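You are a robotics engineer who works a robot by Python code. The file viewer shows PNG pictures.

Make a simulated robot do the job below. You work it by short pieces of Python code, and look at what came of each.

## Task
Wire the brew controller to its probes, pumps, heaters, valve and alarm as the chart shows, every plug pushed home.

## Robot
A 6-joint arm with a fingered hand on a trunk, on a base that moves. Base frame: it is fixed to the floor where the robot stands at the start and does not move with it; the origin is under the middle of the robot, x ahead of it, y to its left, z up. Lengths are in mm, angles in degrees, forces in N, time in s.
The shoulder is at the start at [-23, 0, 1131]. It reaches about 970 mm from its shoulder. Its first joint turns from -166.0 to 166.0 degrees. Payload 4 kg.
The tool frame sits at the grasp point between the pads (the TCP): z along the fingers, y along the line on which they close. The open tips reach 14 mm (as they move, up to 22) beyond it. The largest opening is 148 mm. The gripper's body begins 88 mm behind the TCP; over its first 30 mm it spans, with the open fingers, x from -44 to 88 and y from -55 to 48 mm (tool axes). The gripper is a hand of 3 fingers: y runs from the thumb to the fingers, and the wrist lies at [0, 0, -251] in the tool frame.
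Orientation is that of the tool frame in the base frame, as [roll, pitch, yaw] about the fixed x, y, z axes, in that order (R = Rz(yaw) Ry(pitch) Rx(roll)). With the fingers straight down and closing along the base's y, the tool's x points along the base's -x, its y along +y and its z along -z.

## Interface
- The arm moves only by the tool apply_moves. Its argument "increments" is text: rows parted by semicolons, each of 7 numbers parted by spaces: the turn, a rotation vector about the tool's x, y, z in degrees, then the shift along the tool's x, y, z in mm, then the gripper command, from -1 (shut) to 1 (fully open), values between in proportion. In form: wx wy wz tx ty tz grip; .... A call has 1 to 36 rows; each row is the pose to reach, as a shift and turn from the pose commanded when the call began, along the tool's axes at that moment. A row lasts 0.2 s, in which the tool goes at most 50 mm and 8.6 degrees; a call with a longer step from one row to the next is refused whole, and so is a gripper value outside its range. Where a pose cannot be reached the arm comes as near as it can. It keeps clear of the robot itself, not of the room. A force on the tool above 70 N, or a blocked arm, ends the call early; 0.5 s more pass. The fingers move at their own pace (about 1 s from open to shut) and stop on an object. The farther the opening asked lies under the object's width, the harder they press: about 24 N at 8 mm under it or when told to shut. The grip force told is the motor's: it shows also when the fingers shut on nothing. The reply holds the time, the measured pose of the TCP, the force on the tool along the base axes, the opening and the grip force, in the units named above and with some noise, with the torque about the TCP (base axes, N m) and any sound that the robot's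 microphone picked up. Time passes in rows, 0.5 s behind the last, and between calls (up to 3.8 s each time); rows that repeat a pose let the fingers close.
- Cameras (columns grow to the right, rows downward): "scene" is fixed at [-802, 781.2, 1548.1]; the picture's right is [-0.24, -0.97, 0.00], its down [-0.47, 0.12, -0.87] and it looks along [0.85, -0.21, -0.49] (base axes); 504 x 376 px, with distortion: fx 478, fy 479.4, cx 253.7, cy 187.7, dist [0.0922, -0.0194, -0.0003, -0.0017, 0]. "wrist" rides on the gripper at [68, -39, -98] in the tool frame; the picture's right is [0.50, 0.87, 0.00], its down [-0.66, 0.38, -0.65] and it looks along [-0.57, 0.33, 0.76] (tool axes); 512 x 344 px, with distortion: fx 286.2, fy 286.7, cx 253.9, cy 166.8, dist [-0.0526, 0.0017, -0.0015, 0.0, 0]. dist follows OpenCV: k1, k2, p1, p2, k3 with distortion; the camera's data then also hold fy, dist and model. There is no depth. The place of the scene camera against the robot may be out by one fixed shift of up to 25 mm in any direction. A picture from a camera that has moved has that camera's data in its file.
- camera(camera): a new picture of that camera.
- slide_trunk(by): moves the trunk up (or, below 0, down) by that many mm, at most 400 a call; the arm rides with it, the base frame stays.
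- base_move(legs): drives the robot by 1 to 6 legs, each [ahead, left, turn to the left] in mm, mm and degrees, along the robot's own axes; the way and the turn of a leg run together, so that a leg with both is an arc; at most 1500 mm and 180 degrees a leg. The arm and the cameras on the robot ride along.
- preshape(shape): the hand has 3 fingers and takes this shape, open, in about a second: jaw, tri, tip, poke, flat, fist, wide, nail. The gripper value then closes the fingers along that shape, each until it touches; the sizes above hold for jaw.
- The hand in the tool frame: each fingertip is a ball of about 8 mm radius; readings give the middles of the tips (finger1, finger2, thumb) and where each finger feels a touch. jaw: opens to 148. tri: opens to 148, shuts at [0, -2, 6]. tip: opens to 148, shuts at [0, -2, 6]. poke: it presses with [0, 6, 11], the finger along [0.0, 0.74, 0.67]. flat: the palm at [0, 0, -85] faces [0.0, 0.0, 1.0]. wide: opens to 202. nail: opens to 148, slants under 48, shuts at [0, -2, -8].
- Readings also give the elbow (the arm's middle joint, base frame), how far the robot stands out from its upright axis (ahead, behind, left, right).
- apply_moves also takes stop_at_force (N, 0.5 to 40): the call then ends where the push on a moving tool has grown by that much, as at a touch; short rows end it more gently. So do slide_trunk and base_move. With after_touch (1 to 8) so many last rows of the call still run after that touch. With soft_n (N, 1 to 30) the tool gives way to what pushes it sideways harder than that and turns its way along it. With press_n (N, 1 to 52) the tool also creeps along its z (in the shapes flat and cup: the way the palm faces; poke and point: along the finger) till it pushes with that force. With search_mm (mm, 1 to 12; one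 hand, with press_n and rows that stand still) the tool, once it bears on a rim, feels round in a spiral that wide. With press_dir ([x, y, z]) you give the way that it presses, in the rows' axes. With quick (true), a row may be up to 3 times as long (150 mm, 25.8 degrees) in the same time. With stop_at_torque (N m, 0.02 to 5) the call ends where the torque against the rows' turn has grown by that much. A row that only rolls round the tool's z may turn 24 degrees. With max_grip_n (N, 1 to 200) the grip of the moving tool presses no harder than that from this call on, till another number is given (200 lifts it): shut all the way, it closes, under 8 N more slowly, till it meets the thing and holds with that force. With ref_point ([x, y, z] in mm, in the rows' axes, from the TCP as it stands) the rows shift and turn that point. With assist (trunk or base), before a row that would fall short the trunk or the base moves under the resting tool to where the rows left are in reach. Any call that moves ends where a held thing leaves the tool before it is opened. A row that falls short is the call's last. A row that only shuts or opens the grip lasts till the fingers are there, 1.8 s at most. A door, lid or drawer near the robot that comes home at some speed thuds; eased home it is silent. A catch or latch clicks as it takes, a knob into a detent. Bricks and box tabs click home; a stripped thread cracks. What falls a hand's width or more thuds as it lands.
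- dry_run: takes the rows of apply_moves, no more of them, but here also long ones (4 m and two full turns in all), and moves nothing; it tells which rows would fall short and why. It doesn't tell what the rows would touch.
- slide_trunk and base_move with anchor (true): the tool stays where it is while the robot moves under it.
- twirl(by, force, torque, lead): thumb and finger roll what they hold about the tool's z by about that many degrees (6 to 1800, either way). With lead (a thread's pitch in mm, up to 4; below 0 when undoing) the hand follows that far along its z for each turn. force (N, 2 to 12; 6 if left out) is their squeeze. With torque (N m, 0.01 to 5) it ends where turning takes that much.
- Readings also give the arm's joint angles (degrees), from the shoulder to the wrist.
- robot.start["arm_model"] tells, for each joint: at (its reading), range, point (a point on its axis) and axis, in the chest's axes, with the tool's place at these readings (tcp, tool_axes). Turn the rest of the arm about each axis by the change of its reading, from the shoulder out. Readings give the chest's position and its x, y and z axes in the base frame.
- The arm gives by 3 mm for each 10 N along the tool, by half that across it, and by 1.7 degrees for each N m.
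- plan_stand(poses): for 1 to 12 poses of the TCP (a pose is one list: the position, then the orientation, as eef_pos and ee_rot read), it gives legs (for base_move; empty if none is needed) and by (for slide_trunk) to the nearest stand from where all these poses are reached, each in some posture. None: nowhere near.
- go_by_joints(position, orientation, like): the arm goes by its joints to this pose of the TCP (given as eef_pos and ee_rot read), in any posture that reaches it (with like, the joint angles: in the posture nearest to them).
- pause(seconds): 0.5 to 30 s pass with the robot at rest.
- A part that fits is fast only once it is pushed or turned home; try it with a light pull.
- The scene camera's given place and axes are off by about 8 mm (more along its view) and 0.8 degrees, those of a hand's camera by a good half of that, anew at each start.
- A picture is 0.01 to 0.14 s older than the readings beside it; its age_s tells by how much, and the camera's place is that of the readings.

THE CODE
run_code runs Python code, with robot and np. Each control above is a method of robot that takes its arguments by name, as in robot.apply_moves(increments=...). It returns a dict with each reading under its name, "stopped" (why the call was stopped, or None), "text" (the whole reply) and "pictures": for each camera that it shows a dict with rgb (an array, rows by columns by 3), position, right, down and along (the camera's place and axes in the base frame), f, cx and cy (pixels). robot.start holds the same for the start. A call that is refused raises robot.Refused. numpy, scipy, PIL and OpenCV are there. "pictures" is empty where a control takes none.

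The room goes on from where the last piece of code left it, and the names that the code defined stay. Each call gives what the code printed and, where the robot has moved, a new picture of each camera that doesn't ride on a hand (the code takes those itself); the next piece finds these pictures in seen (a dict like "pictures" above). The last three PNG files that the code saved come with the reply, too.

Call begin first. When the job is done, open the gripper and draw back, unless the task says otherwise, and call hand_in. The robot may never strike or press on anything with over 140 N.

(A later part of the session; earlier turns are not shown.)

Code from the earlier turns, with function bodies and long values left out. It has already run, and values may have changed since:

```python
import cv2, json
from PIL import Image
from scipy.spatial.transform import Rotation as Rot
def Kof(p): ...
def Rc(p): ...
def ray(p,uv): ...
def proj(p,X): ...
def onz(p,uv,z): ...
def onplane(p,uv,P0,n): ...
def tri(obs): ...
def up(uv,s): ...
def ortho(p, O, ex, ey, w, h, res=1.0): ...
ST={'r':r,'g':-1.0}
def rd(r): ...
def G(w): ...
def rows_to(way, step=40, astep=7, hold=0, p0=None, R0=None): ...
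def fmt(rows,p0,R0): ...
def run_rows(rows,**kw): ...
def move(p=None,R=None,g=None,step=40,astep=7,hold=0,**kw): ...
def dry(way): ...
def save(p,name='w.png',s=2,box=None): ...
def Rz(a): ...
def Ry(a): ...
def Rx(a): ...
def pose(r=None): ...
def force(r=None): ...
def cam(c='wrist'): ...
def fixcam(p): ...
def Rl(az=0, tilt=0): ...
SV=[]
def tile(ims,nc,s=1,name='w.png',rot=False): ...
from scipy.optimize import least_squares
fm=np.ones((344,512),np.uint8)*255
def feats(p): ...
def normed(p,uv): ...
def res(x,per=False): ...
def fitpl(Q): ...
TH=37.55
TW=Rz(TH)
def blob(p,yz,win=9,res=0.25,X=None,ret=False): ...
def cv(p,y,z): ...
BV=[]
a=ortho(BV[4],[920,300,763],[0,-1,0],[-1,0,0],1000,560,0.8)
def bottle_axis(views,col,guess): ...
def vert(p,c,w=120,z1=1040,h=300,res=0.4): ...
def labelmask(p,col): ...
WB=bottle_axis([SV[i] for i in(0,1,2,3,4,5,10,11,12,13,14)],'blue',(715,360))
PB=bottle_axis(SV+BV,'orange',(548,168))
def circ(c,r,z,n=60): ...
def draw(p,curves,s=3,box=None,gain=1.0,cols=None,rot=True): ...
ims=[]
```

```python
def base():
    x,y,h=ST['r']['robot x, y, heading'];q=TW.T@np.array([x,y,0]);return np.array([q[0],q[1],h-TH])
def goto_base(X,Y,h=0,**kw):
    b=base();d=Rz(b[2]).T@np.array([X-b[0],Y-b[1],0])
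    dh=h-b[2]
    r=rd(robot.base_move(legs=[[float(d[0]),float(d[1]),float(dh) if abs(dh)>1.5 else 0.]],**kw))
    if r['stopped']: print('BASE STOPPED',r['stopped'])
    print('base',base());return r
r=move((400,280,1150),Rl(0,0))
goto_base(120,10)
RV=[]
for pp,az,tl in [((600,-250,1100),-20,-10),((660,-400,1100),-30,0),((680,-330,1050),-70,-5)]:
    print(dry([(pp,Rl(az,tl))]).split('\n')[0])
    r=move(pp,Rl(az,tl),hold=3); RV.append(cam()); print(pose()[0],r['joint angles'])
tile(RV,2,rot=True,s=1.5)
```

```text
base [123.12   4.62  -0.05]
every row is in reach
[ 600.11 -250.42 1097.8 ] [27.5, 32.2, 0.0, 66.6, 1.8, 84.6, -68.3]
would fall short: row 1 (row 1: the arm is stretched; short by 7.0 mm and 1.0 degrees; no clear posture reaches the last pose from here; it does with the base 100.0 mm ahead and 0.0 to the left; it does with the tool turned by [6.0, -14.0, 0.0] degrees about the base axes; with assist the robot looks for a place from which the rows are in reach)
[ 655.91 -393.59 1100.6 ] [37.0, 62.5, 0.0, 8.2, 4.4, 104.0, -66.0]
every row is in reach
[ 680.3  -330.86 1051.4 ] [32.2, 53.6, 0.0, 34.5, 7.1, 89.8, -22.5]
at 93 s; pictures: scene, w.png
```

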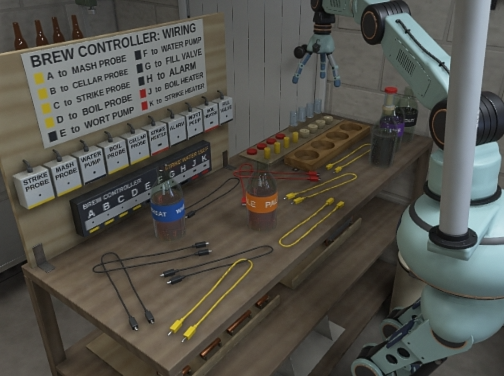

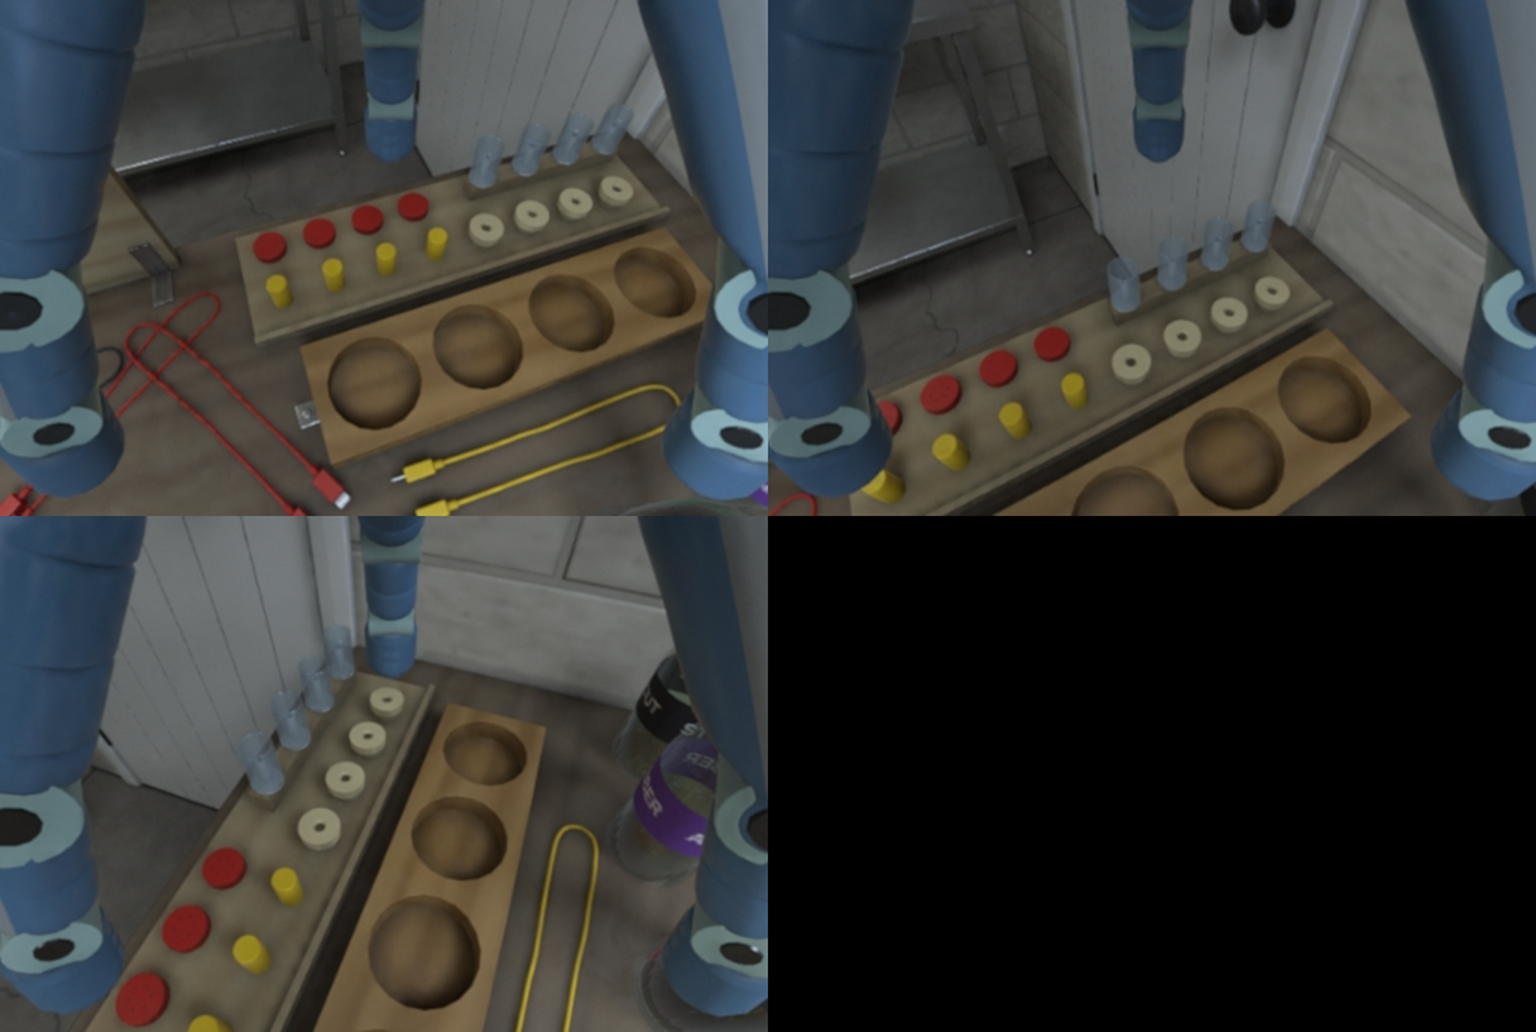

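```python
def rr(uv,s=1.5,off=(0,0)):
    u,v=up((uv[0]-off[0],uv[1]-off[1]),s);return (511-u,343-v)
print(tri([(RV[0],rr((666,230))),(RV[1],rr((1327,330),off=(768,0))),(RV[2],rr((448,705),off=(0,516)))]))
print(tri([(RV[1],rr((1410,415),off=(768,0))),(RV[2],rr((546,727),off=(0,516)))]))
Zr=tri([(RV[0],rr((666,230))),(RV[1],rr((1327,330),off=(768,0))),(RV[2],rr((448,705),off=(0,516)))])[0][2]
ims=[ortho(p,[760,-180,Zr],[0,-1,0],[-1,0,0],500,170,0.4) for p in (RV[0],RV[2],BV[4])]
tile([np.clip(a*1.6,0,255).astype(np.uint8) for a in ims],1,name='o.png')
```

```text
(array([ 721.08, -649.97,  789.12]), [1.73, 0.76, 1.49])
(array([ 606.74, -644.96,  797.23]), [1.33, 1.33])
at 93 s; pictures: o.png
```

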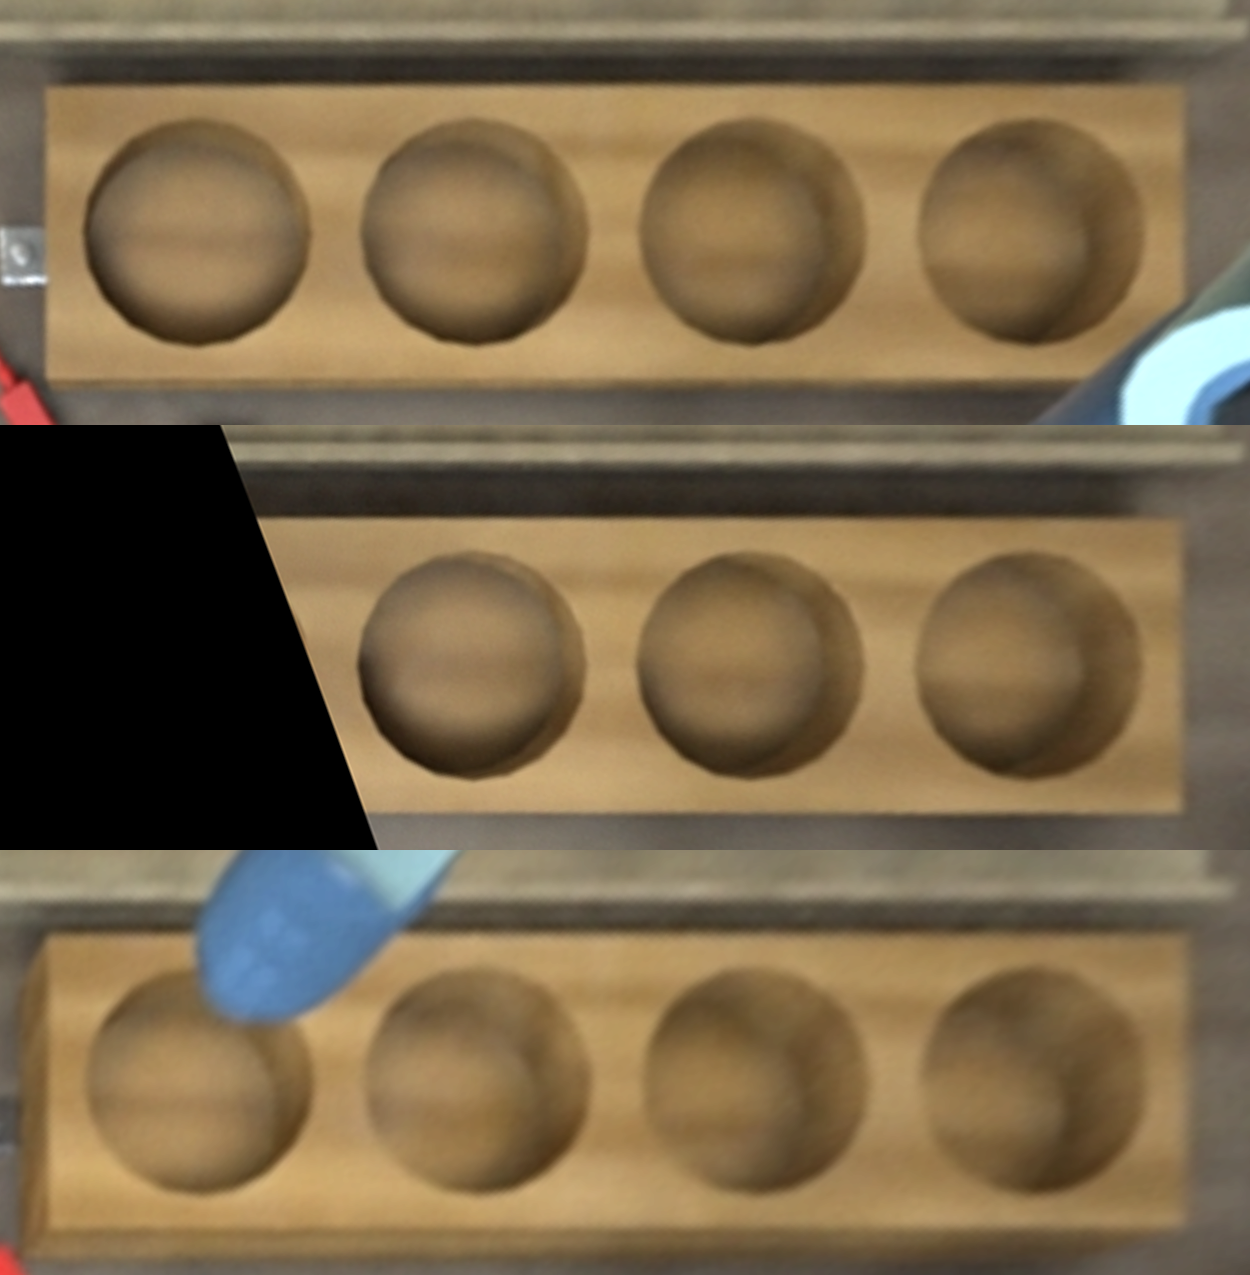

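```python
def show(r=None):
    r=r or ST['r'];p,R=pose(r)
    ex={k:v for k,v in r.items() if k not in('text','pictures','t','eef_pos','ee_rot','ft_force','mean force','torque','shape','joint angles','elbow','trunk travel left (down, up)','robot x, y, heading','stands out','chest position','chest axes',"joints allow a turn about the tool's z of") and v is not None}
    print('p',p,'F',force(r),'T',TW.T@np.array(r['torque']),ex)
def tipat(c,R): return np.array(c,float)-6*R[:,2]
Rp=Rl(20,15);Rq=Rl(-40,15)
print(dry([(tipat((546,169.3,958),Rp),Rp),(tipat((666,-481,1030),Rq),Rq),(tipat((666,-481,965),Rq),Rq)]))
r=move((600,-100,1100),Rl(0,10),g=G(75))
r=move(tipat((546,169.3,1040),Rp),Rp,hold=1)
r=move(tipat((546,169.3,990),Rp),Rp,hold=2);show()
p=cam();a=draw(p,[circ(PB,17,974)[:30],circ(PB,41,760)[:60]],2,gain=1.4);save(a,s=1)
```

```text
every row is in reach
fingertips at the last pose, as now bent (base frame): [[785.0, 98.0, 954.0], [901.0, 22.0, 986.0], [779.0, -44.0, 954.0]]
p [545.58 168.76 995.6 ] F [ 0.28 -0.33  0.17] T [0.   0.02 0.  ] {'grip_width': 74.9, 'grip_force': 0.0, 'fingertips': [[39.9, 23.2, 6.2], [-39.3, 22.7, 5.6], [0.5, -45.6, 6.3]]}
at 99 s; pictures: scene, w.png
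```

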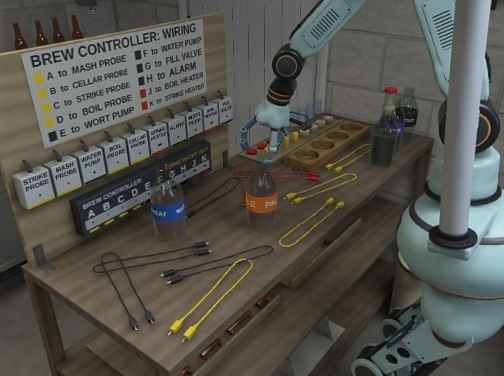

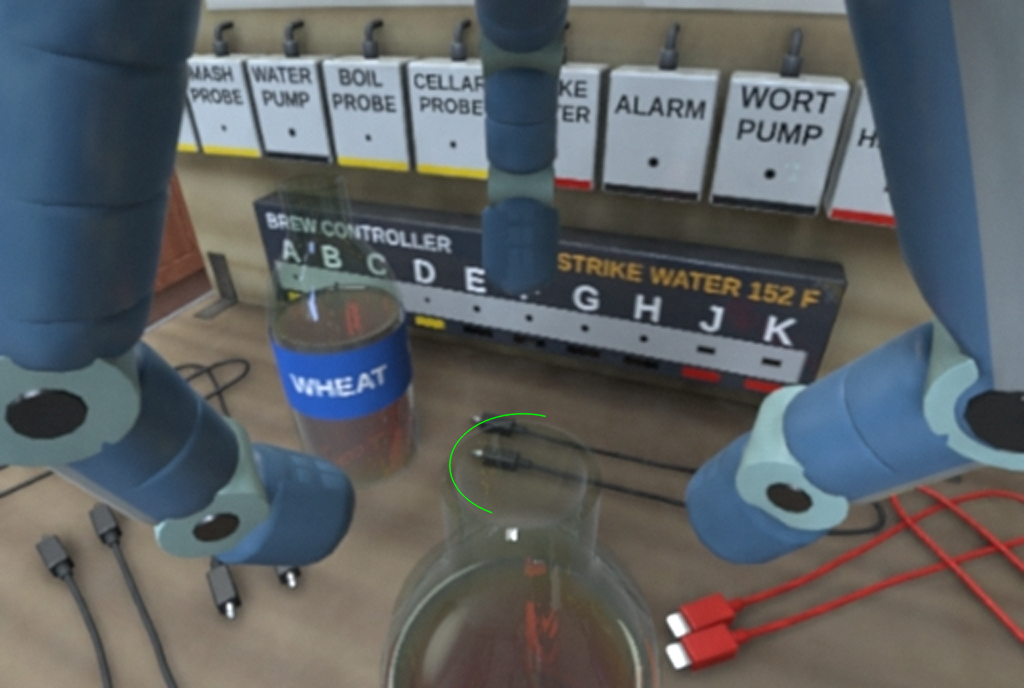

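```python
r=move(tipat((545.5,169.5,956),Rp),Rp,step=10,hold=1,stop_at_force=6);show()
r=move(g=G(44));
r=move(g=-1,hold=3);show()
PALE_G=pose()
r=move(pose()[0]+[0,0,8],step=2,hold=4);show()
p=cam();save(draw(p,[],2,gain=1.4),s=1)
```

```text
p [543.45 169.26 961.7 ] F [0.01 0.5  0.  ] T [-0.01  0.06  0.  ] {'grip_width': 74.9, 'grip_force': 0.0, 'fingertips': [[39.9, 23.2, 6.2], [-39.3, 22.7, 5.6], [0.5, -45.6, 6.3]]}
p [543.09 169.29 961.5 ] F [ 0.4  -0.64  0.12] T [-0.04  0.11  0.01] {'grip_width': 39.8, 'grip_force': 17.0, 'fingertips': [[19.2, 11.3, 4.3], [-21.7, 12.0, 5.0], [0.3, -23.6, 5.4]], 'touch': [[15.5, 10.0, 3.7], [-17.9, 9.6, 2.8], [-0.1, -20.1, 5.1]]}
p [543.44 170.4  967.1 ] F [  0.18  -0.15 -10.17] T [0.   0.04 0.02] {'grip_width': 39.1, 'grip_force': 24.5, 'fingertips': [[18.9, 11.8, 3.8], [-21.9, 11.9, 3.4], [0.3, -23.6, 5.4]], 'touch': [[13.7, 9.9, 4.2], [-17.7, 8.7, 3.7], [1.7, -19.8, 5.4]]}
at 105 s; pictures: scene, w.png
```

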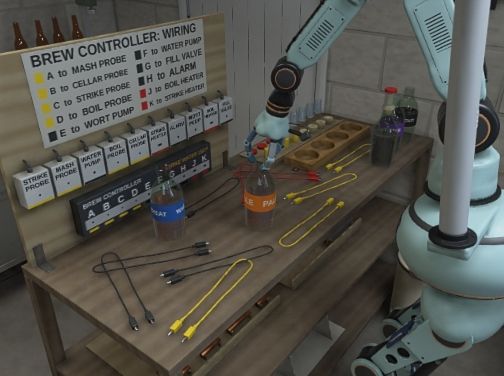

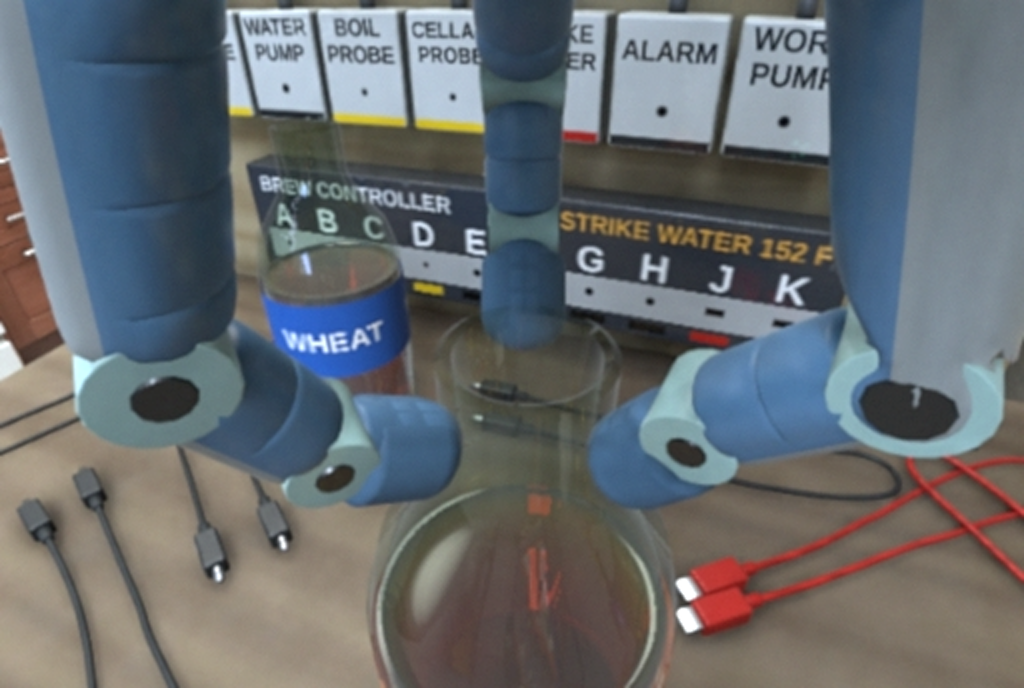

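```python
p0=cam()
r=rd(robot.pause(seconds=3));show()
r=move(pose()[0]+[0,0,15],step=4,hold=4);show()
p1=cam()
tile([draw(q,[],3,(170,110,170,130),gain=1.4) for q in(p0,p1)],2)
```

```text
p [543.44 170.4  967.  ] F [ 0.29  0.14 -9.99] T [-0.04  0.04 -0.02] {'grip_width': 39.1, 'grip_force': 24.4, 'fingertips': [[19.5, 11.0, 3.8], [-21.9, 11.9, 3.4], [0.3, -23.6, 5.4]], 'touch': [[14.5, 10.2, 3.8], [-17.9, 9.4, 2.9], [1.9, -20.3, 5.7]]}
p [543.22 170.44 985.8 ] F [ 0.12  0.25 -9.98] T [-0.02  0.05 -0.02] {'grip_width': 39.1, 'grip_force': 23.7, 'fingertips': [[19.8, 10.3, 4.1], [-20.6, 12.7, 3.7], [0.3, -23.6, 5.4]], 'touch': [[16.4, 9.5, 5.5], [-16.8, 9.6, 3.0], [1.1, -20.4, 5.1]]}
at 110 s; pictures: scene, w.png
```

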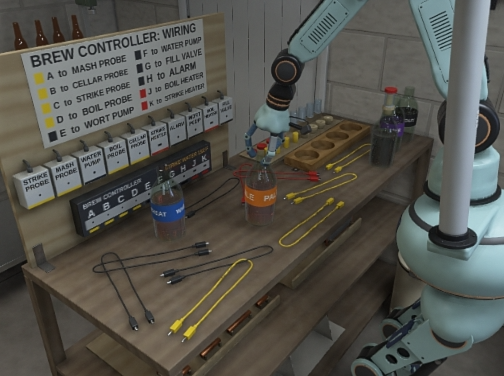

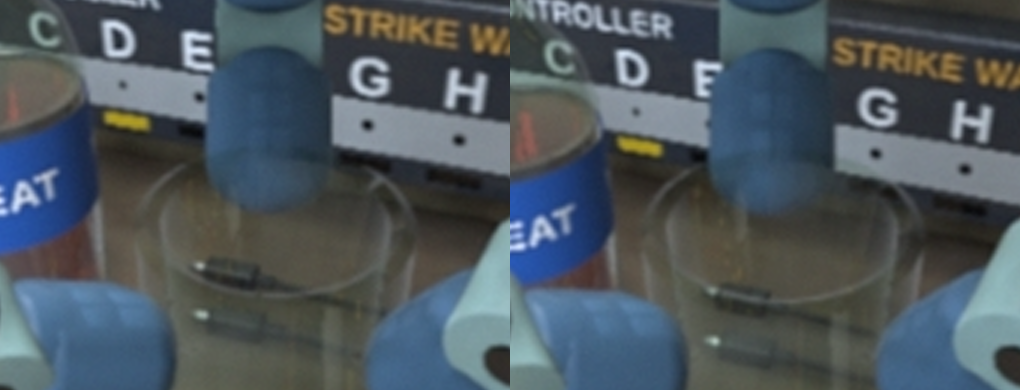

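```python
r=move(tipat((546,169.5,986),Rp),Rp,step=5)
Rm=Rl(-10,15)
r=move(tipat((620,-60,990),Rm),Rm,step=14,astep=3,hold=1);show()
p1=cam()
r=move(tipat((640,-90,1010),Rm),Rm,step=8,astep=3)
r=move(tipat((666.5,-481,1010),Rq),Rq,step=16,astep=3,hold=5);show()
p2=cam()
tile([draw(q,[],3,(170,110,170,130),gain=1.4) for q in(p1,p2)],2,name='o.png')
save(draw(p2,[circ((666.5,-481),45,791),circ((666.5,-481),41,814)],2,gain=1.5),s=1)
```

```text
p [620.09 -56.9  997.  ] F [ -0.93   1.09 -10.9 ] T [0.08 0.09 0.01] {'grip_width': 38.7, 'grip_force': 24.2, 'fingertips': [[18.8, 11.3, 4.0], [-21.8, 12.6, 4.9], [0.3, -23.6, 5.4]], 'touch': [[14.5, 9.1, 4.0], [-18.0, 9.2, 2.5], [1.7, -20.4, 6.1]]}
p [ 664.16 -480.66 1016.7 ] F [  0.14  -0.08 -10.01] T [0.08 0.08 0.04] {'grip_width': 38.7, 'grip_force': 24.1, 'fingertips': [[18.8, 11.3, 4.0], [-20.8, 12.1, 5.4], [0.3, -23.6, 5.4]], 'touch': [[14.2, 8.9, 3.2], [-18.7, 9.8, 4.1], [0.3, -19.4, 5.1]]}
at 122 s; pictures: scene, o.png, w.png
```

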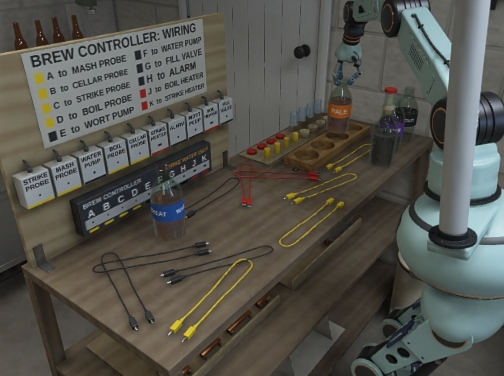

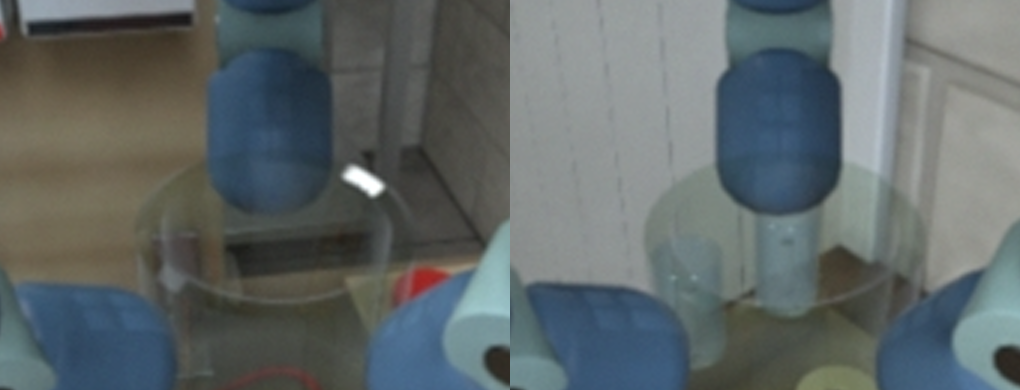

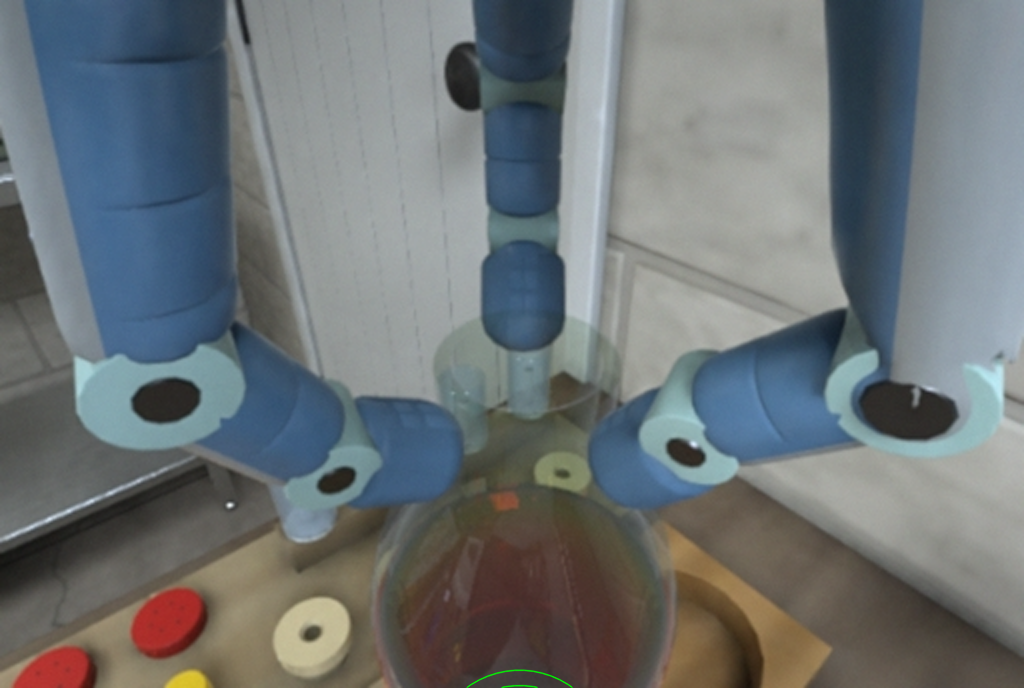

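```python
r=move(pose()[0]+[0,0,-60],step=3,stop_at_force=4);show()
r=rd(robot.pause(seconds=1));show()
s=cam('scene');save(s,'s.png',6,(290,50,420,190))
```

```text
STOPPED: stopped in row 8: the force on the tool changed by as much as was asked; the commanded pose now lies on the row's line, as far along as the tool got
p [ 664.35 -479.92  996.4 ] F [-0.37  0.66 -9.4 ] T [0.05 0.09 0.01] {'stopped': "stopped in row 8: the force on the tool changed by as much as was asked; the commanded pose now lies on the row's line, as far along as the tool got", 'grip_width': 38.7, 'grip_force': 23.7, 'fingertips': [[18.8, 11.3, 4.0], [-22.3, 11.6, 4.4], [-0.3, -24.7, 3.4]], 'touch': [[15.7, 9.2, 3.5], [-18.2, 9.1, 3.5], [0.3, -18.9, 5.0]], 'stopped in row 8': "the force on the tool changed by as much as was asked; the commanded pose now lies on the row's line, as far along as the tool got"}
p [ 664.59 -480.1   996.4 ] F [ 0.14  0.44 -9.21] T [ 0.05  0.09 -0.02] {'grip_width': 38.7, 'grip_force': 24.2, 'fingertips': [[18.8, 11.3, 4.0], [-22.3, 11.6, 4.4], [-0.3, -24.7, 3.4]], 'touch': [[14.7, 8.9, 3.9], [-18.4, 8.6, 4.4], [0.6, -19.5, 4.8]]}
at 126 s; pictures: scene, s.png
```

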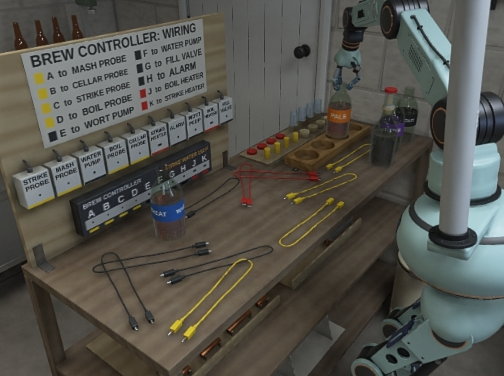

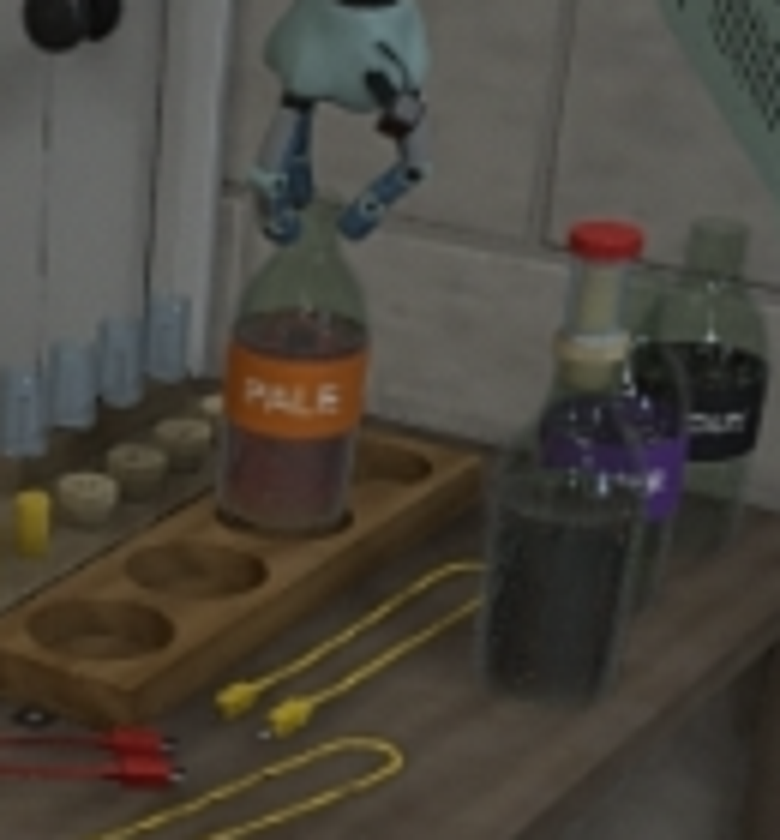

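```python
def avg_ft(n=6):
    F=[];T=[]
    for i in range(n):
        r=rd(robot.pause(seconds=0.5));F.append(force(r));T.append(TW.T@np.array(r['torque']))
    return np.mean(F,0),np.mean(T,0)
r=move(pose()[0]+[0,0,5],step=2,hold=2)
F_,T_=avg_ft();print(F_,T_,'com',np.array([T_[1],-T_[0]])/-F_[2]*1000)
Rq2=Rl(-40,12.5)
r=move(tipat((666.5,-481,996),Rq2),Rq2,step=2,astep=0.5,hold=3)
F_,T_=avg_ft();print(F_,T_,'com',np.array([T_[1],-T_[0]])/-F_[2]*1000);show()
r=move(pose()[0]+[0,0,-45],step=3,stop_at_force=4);show()
s=cam('scene');save(s,'s.png',6,(290,50,420,190))
```

```text
[ -0.01   0.05 -10.1 ] [ 0.06  0.05 -0.01] com [ 4.55 -5.99]
[  0.15   0.12 -10.13] [0.04 0.02 0.  ] com [ 2.29 -4.04]
p [ 664.5  -481.04 1001.8 ] F [ 0.08  0.23 -9.7 ] T [0.07 0.02 0.  ] {'grip_width': 38.4, 'grip_force': 23.7, 'fingertips': [[18.8, 11.3, 4.0], [-20.7, 11.9, 5.1], [-0.4, -24.6, 5.3]], 'touch': [[15.4, 9.1, 3.7], [-18.4, 8.8, 4.1], [1.0, -19.2, 5.1]]}
STOPPED: stopped in row 4: the force on the tool changed by as much as was asked; the commanded pose now lies on the row's line, as far along as the tool got
p [ 664.83 -481.43  997.1 ] F [  0.16  -0.12 -10.  ] T [ 0.02 -0.02 -0.02] {'stopped': "stopped in row 4: the force on the tool changed by as much as was asked; the commanded pose now lies on the row's line, as far along as the tool got", 'grip_width': 38.4, 'grip_force': 23.8, 'fingertips': [[18.8, 11.3, 4.0], [-21.4, 12.2, 4.0], [-0.4, -24.6, 5.3]], 'touch': [[15.0, 9.1, 3.1], [-17.3, 8.6, 4.3], [1.3, -18.8, 5.4]], 'stopped in row 4': "the force on the tool changed by as much as was asked; the commanded pose now lies on the row's line, as far along as the tool got"}
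at 136 s; pictures: scene, s.png
```

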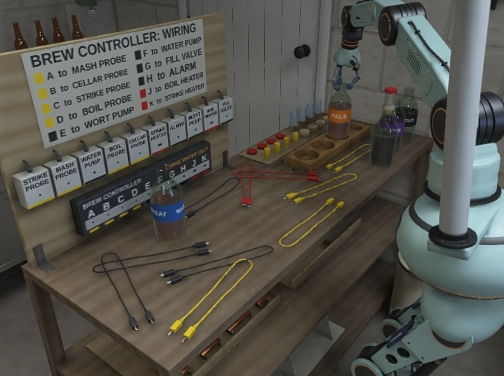

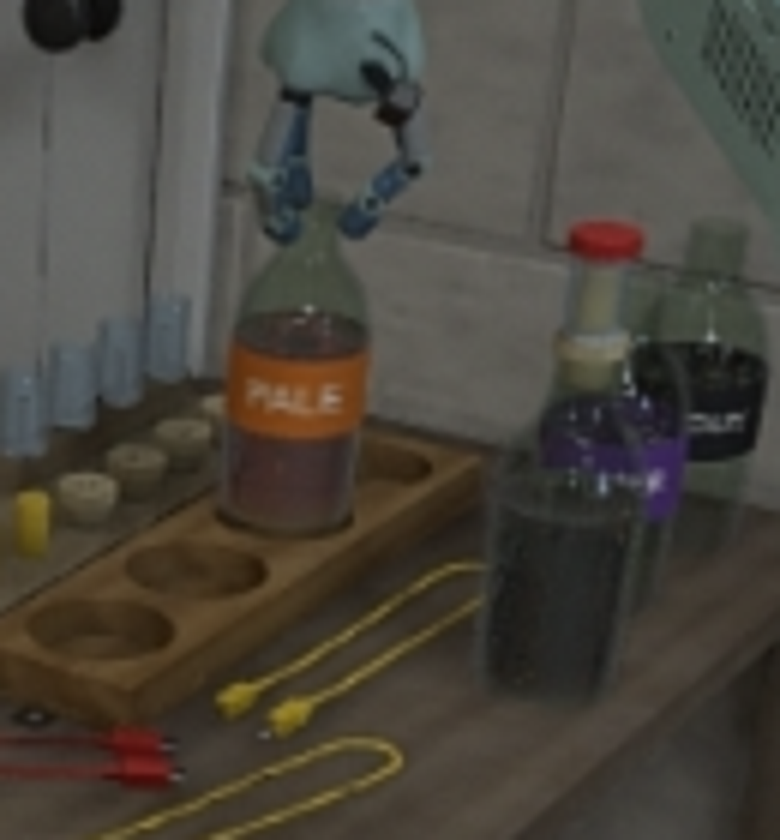

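```python
r=move(pose()[0]+[0,0,4],step=2,hold=1)
r=move(tipat((664,-476,995),Rq2),Rq2,step=2,astep=0.5,hold=3);show()
r=move(pose()[0]+[0,0,-45],step=3,stop_at_force=5);show()
F_,T_=avg_ft(3);print(F_,T_)
```

```text
p [ 663.45 -475.19 1001.9 ] F [  0.05  -0.16 -10.25] T [ 0.03  0.06 -0.02] {'grip_width': 38.4, 'grip_force': 23.7, 'fingertips': [[18.8, 11.3, 4.0], [-21.4, 12.2, 4.0], [-0.4, -24.6, 5.3]], 'touch': [[14.7, 8.9, 4.5], [-17.7, 9.1, 3.7], [1.1, -20.1, 5.1]]}
STOPPED: stopped in row 7: the force on the tool changed by as much as was asked; the commanded pose now lies on the row's line, as far along as the tool got
p [ 662.07 -475.01  988.8 ] F [-0.87 -0.47 -8.5 ] T [0.09 0.07 0.  ] {'stopped': "stopped in row 7: the force on the tool changed by as much as was asked; the commanded pose now lies on the row's line, as far along as the tool got", 'grip_width': 38.6, 'grip_force': 23.9, 'fingertips': [[18.8, 11.3, 4.0], [-21.4, 12.2, 4.0], [-0.4, -24.6, 5.3]], 'touch': [[15.3, 8.7, 5.3], [-17.3, 9.2, 2.8], [1.1, -18.9, 5.4]], 'stopped in row 7': "the force on the tool changed by as much as was asked; the commanded pose now lies on the row's line, as far along as the tool got"}
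[-0.6   0.4  -8.38] [ 0.09  0.1  -0.03]
at 142 s; pictures: scene
```

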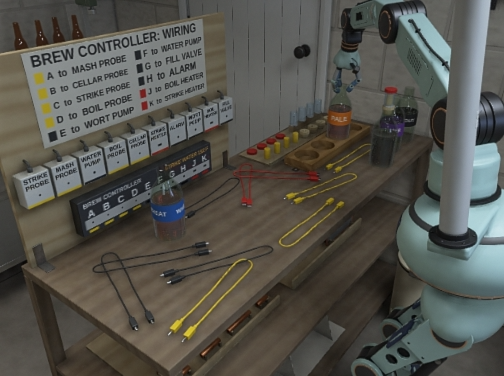

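```python
r=move(pose()[0]+[-2.5,1.5,1],step=2,hold=2);show()
r=move(pose()[0]+[0,0,-30],step=2,stop_at_force=7);show()
F_,T_=avg_ft(3);print(F_,T_)
s=cam('scene');save(s,'s.png',6,(290,50,420,190))
```

```text
p [ 659.73 -473.46  989.  ] F [ -0.24  -0.21 -10.47] T [ 0.05 -0.    0.01] {'grip_width': 38.2, 'grip_force': 23.8, 'fingertips': [[18.8, 11.3, 4.0], [-21.4, 12.2, 4.0], [-0.4, -24.6, 5.3]], 'touch': [[14.9, 9.1, 3.4], [-16.9, 9.0, 4.3], [1.0, -18.8, 5.5]]}
STOPPED: stopped in row 4: the force on the tool changed by as much as was asked; the commanded pose now lies on the row's line, as far along as the tool got
p [ 658.82 -473.65  989.4 ] F [-0.57  0.57 -7.1 ] T [0.05 0.05 0.01] {'stopped': "stopped in row 4: the force on the tool changed by as much as was asked; the commanded pose now lies on the row's line, as far along as the tool got", 'grip_width': 38.2, 'grip_force': 24.0, 'fingertips': [[18.8, 11.3, 4.0], [-21.4, 12.2, 4.0], [-0.4, -24.6, 5.3]], 'touch': [[14.3, 8.9, 3.9], [-16.5, 9.0, 4.0], [1.7, -19.1, 5.4]], 'stopped in row 4': "the force on the tool changed by as much as was asked; the commanded pose now lies on the row's line, as far along as the tool got"}
[-1.26  0.66 -7.05] [ 0.04  0.08 -0.  ]
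at 145 s; pictures: scene, s.png
```

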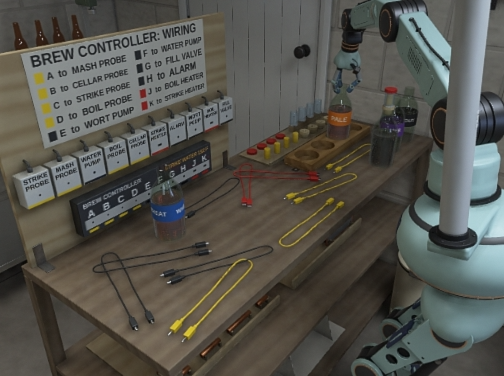

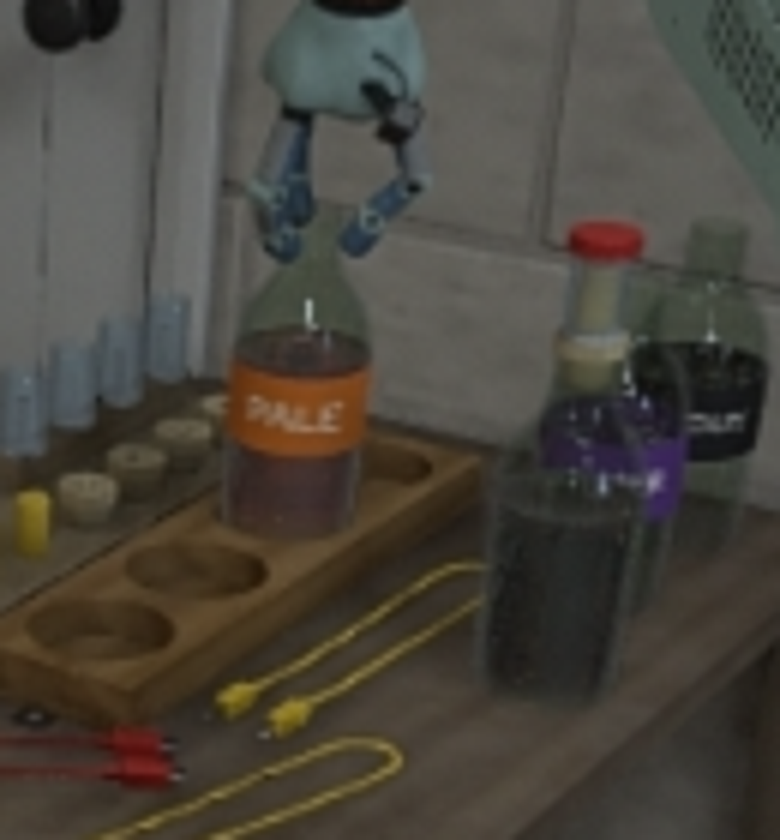

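```python
p=cam()
c=pose()[0]+6*pose()[1][:,2]
a=draw(p,[circ((666.5,-481),45,791),circ((666.5,-592),45,791),circ(c,39,c[2]-70)[:20],circ(c,18.5,c[2]+16)[:25]],3,(110,0,300,260),gain=1.6)
save(a,s=1)
tile([draw(q,[],2,(150,0,220,200),gain=1.6) for q in(p0,p2,p)],3,name='o.png')
print(Rot.from_matrix(pose()[1]@Rq2.T).as_rotvec()*57.3)
```

```text
[ 0.09  0.06 -0.06]
at 145 s; pictures: w.png, o.png
```

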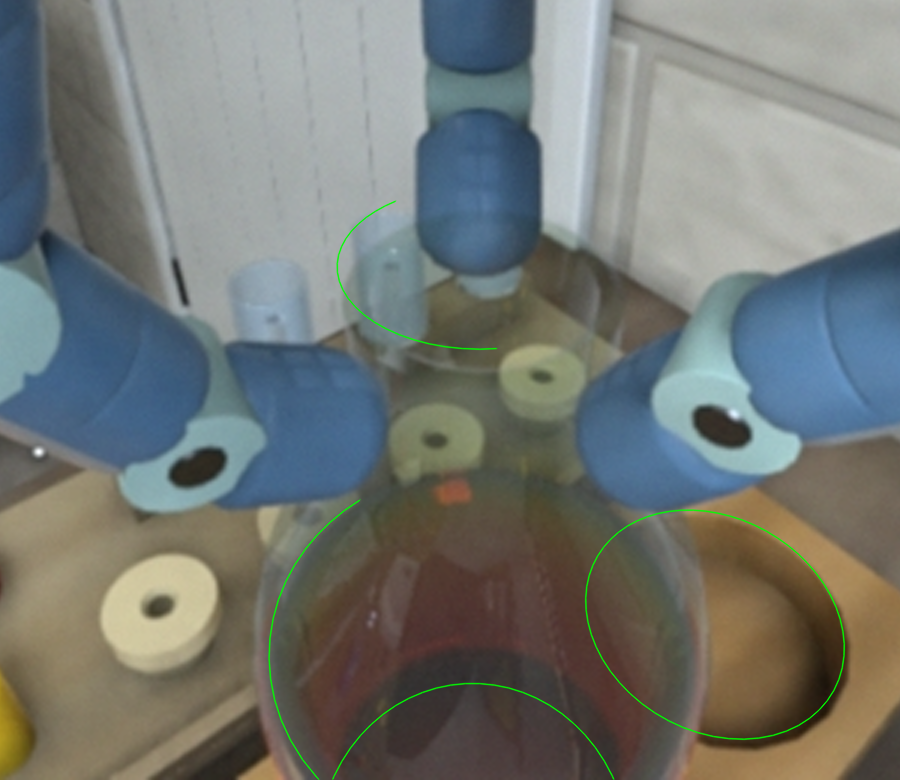

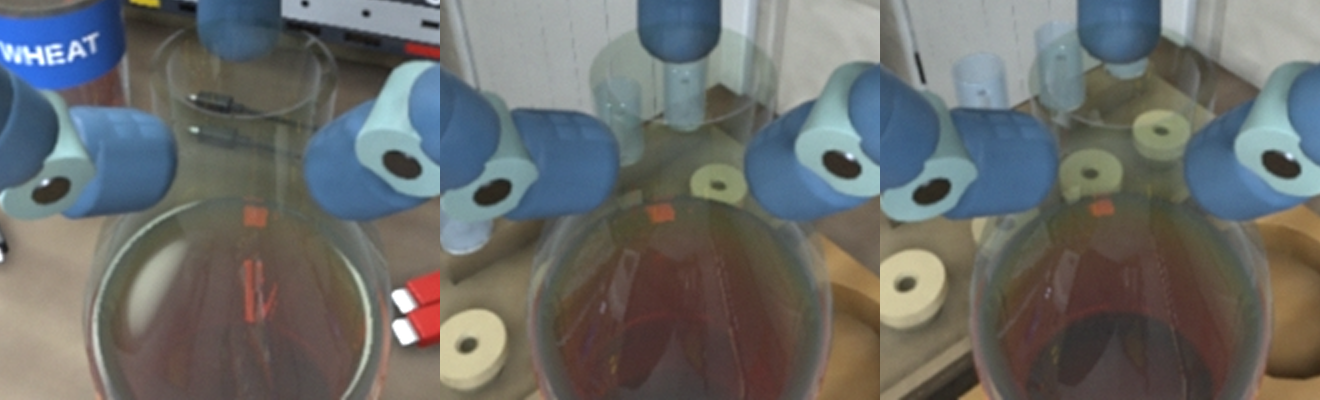

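```python
ims=[]
for q,c,z in ((p0,(546,169.3),767),(p2,(666.5,-481),816),(p,(666.5,-481),789)):
    a=ortho(q,[c[0]+70,c[1]+70,z],[0,-1,0],[-1,0,0],140,140,0.35).astype(float)
    a=cv2.GaussianBlur(a,(0,0),1.5);a=np.clip((a-15)*3.5,0,255).astype(np.uint8)
    cv2.circle(a,(200,200),int(45/.35),(0,255,0),1);ims.append(a)
tile(ims,3,name='o.png',s=1.2)
```

```text
at 145 s; pictures: o.png
```

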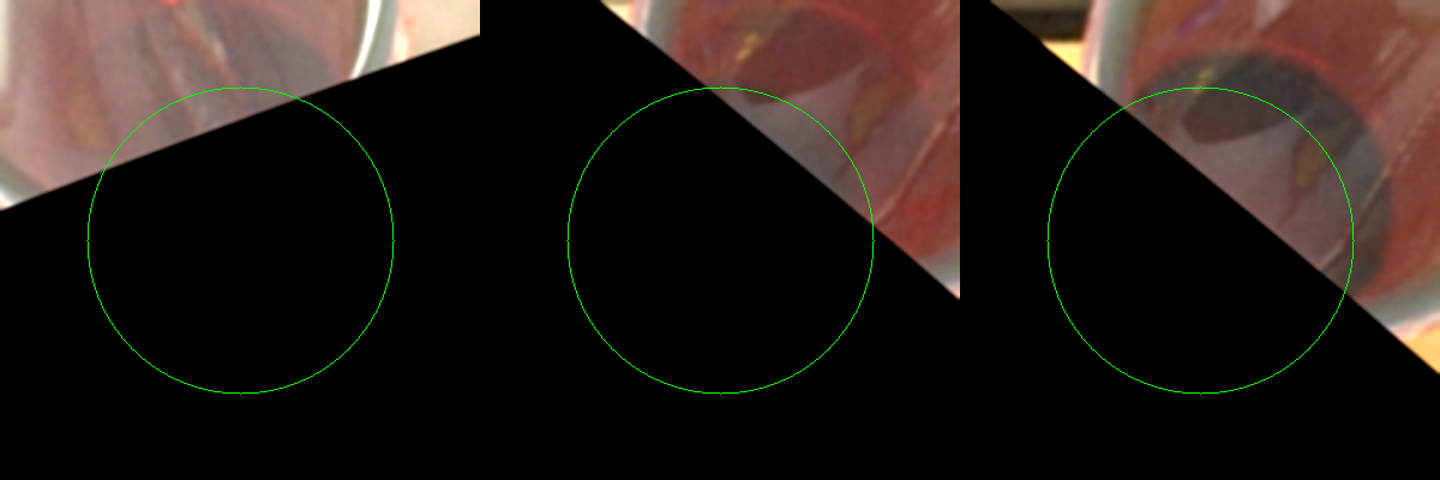

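```python
r=move(pose()[0]+[0,0,3],step=2,hold=1)
F0,T0=avg_ft(8);print(pose()[0],F0,T0)
def nudge(d,g=None,hold=1,n=1,**kw):
    R=pose()[1];t=R.T@np.array(d,float);g=ST['g'] if g is None else g;ST['g']=g
    rows=['0 0 0 %.3f %.3f %.3f %.3f'%(*(t*(i+1)/n),g) for i in range(n)];rows+=[rows[-1]]*hold
    return rd(robot.apply_moves(increments='; '.join(rows),**kw))
for i in range(8):
    nudge([0,0,-1]);F_,T_=avg_ft(3);print(pose()[0],F_-F0,T_-T0)
    if F_[2]-F0[2]>7:break
```

```text
[ 659.67 -473.54  991.7 ] [-0.01  0.21 -9.84] [ 0.06  0.07 -0.02]
[ 660.43 -473.37  989.8 ] [-0.07 -0.06 -0.22] [-0.03  0.01  0.04]
[ 660.24 -474.11  988.8 ] [-0.05 -0.37  2.42] [-0.02 -0.01  0.02]
[ 660.34 -474.31  988.7 ] [-0.85  0.38  3.97] [-0.02 -0.01  0.03]
[ 660.28 -474.39  988.5 ] [-0.83  0.39  6.53] [-0.03 -0.    0.03]
[ 659.46 -472.5   989.  ] [-0.35 -0.15  9.08] [-0.02  0.01  0.04]
at 160 s; pictures: scene
```

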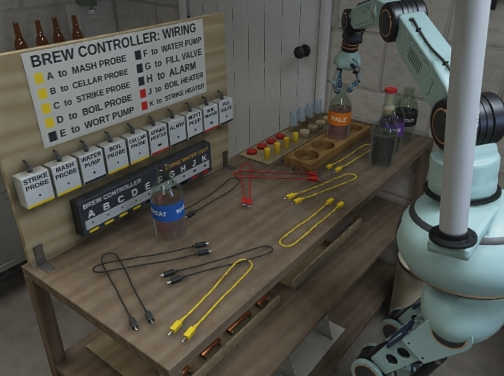

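```python
nudge([0,0,5.5],n=3);F0,T0=avg_ft(4);print(pose()[0],F0,T0)
def probe(d,N=6,st=2):
    d=np.array(d,float)
    for i in range(N):
        nudge(d*st);F_,T_=avg_ft(2);print(pose()[0],F_-F0,T_-T0)
        if np.linalg.norm((T_-T0)[:2])>0.11: break
    nudge(-d*st*(i+1),n=3)
u=np.array([np.cos(np.radians(-40)),np.sin(np.radians(-40)),0]);v=np.array([-u[1],u[0],0])
for d in(u,-u,v,-v): print(d);probe(d)
```

```text
[ 660.7  -474.34  991.1 ] [  0.05   0.17 -10.12] [0.05 0.05 0.  ]
[ 0.77 -0.64  0.  ]
[ 662.78 -473.92  991.  ] [-0.31 -0.28  0.36] [-0.01 -0.02  0.03]
[ 663.65 -476.23  991.1 ] [-0.83  0.26  0.98] [ 0.02  0.03 -0.01]
[ 665.81 -476.38  990.7 ] [-1.01  0.53  0.99] [0.07 0.1  0.01]
[-0.77  0.64 -0.  ]
[ 660.04 -472.07  991.8 ] [-0.01 -0.2  -0.12] [-0.02 -0.04 -0.01]
[ 656.46 -471.97  992.4 ] [-0.11 -0.34 -0.07] [-0.02 -0.03 -0.01]
[ 657.74 -470.8   992.4 ] [ 0.39 -0.69  0.12] [-0.07 -0.05 -0.01]
[ 655.01 -469.59  991.5 ] [ 0.39 -0.48  0.12] [-0.09 -0.09  0.  ]
[0.64 0.77 0.  ]
[ 661.8  -472.41  991.3 ] [-0.51  0.08  1.17] [-0.02  0.02  0.01]
[ 663.05 -471.1   990.6 ] [-0.51 -0.37  0.86] [-0.06  0.06 -0.01]
[ 664.97 -469.43  991.3 ] [-0.7  -0.49  1.13] [-0.07  0.07 -0.01]
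[ 664.29 -468.02  990.8 ] [-0.86 -0.86  1.61] [-0.14  0.07 -0.01]
[-0.64 -0.77 -0.  ]
[ 658.18 -475.31  991.1 ] [-0.31 -0.05 -0.18] [ 0.01  0.   -0.  ]
[ 658.08 -477.74  990.8 ] [-0.1   0.36  0.19] [ 0.03 -0.05  0.04]
[ 656.23 -478.34  992.1 ] [ 0.21 -0.05 -0.03] [ 0.02 -0.04 -0.01]
[ 654.6  -480.62  991.1 ] [-0.19  0.32 -0.02] [ 0.07 -0.02  0.01]
[ 655.67 -481.2   990.8 ] [0.3  0.72 0.19] [ 0.09 -0.02  0.03]
[ 652.91 -482.98  991.  ] [ 0.27  0.57 -0.24] [ 0.11 -0.07  0.01]
at 194 s; pictures: scene
```

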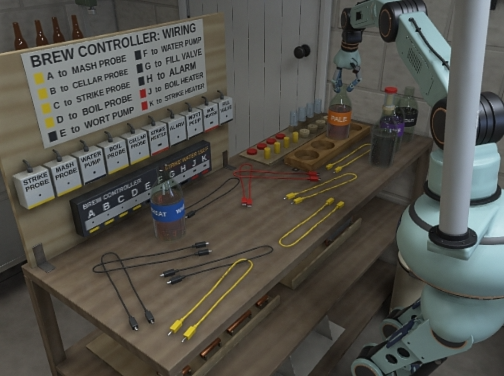

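```python
nudge(-1.5*u-3.5*v)
for i in range(14):
    nudge([0,0,-1.5]);F_,T_=avg_ft(2);print(pose()[0],F_-F0,T_-T0)
    if F_[2]-F0[2]>9:break
s=cam('scene');save(s,'s.png',6,(290,50,420,190))
```

```text
[ 656.75 -475.21  990.6 ] [-0.31 -0.16  1.38] [-0.    0.01 -0.01]
[ 656.37 -475.04  988.8 ] [0.14 0.12 3.91] [ 0.01  0.01 -0.03]
[ 657.01 -475.03  988.  ] [-1.28  0.91  6.25] [0.   0.02 0.04]
[ 656.61 -474.73  987.6 ] [-0.83  0.75  9.14] [-0.02  0.    0.05]
at 201 s; pictures: scene, s.png
```

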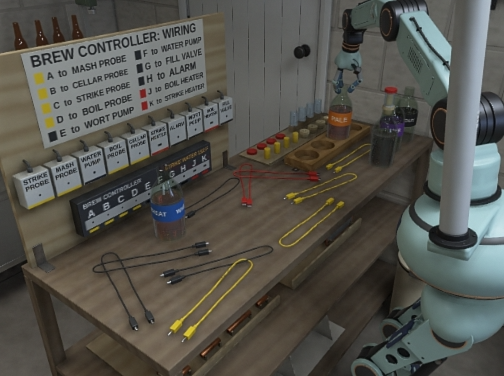

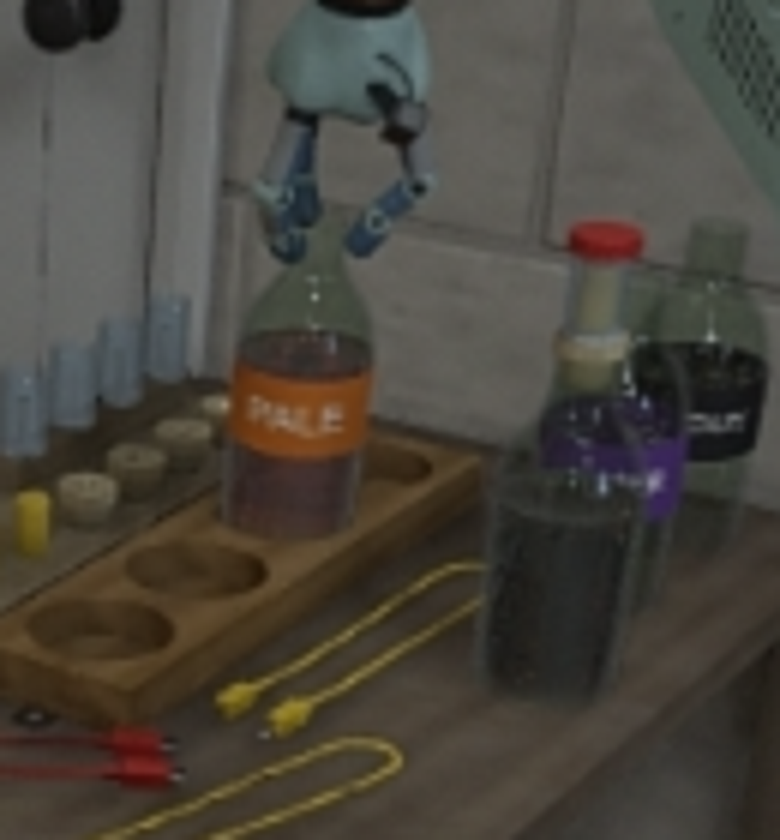

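```python
nudge([0,0,5],n=2)
Rq3=Rl(-40,10)
r=move(tipat((665.5,-481,985.5),Rq3),Rq3,step=1.5,astep=0.5,hold=2);F_,T_=avg_ft(2);print(pose()[0],F_-F0,T_-T0)
for i in range(18):
    nudge([0,0,-1.5]);F_,T_=avg_ft(2);print(pose()[0],F_-F0,T_-T0)
    if F_[2]-F0[2]>9:break
s=cam('scene');save(s,'s.png',6,(290,50,420,190))
```

```text
[ 664.89 -480.21  992.2 ] [-0.79  0.5   1.26] [-0.02  0.04  0.03]
[ 664.97 -480.27  992.  ] [-1.12  0.58  4.01] [0.02 0.04 0.04]
[ 663.62 -479.23  991.4 ] [-0.89  0.62  8.77] [-0.03  0.05  0.11]
[ 663.17 -480.15  992.5 ] [-0.69  0.49 11.63] [-0.04  0.04  0.09]
at 209 s; pictures: scene, s.png
```

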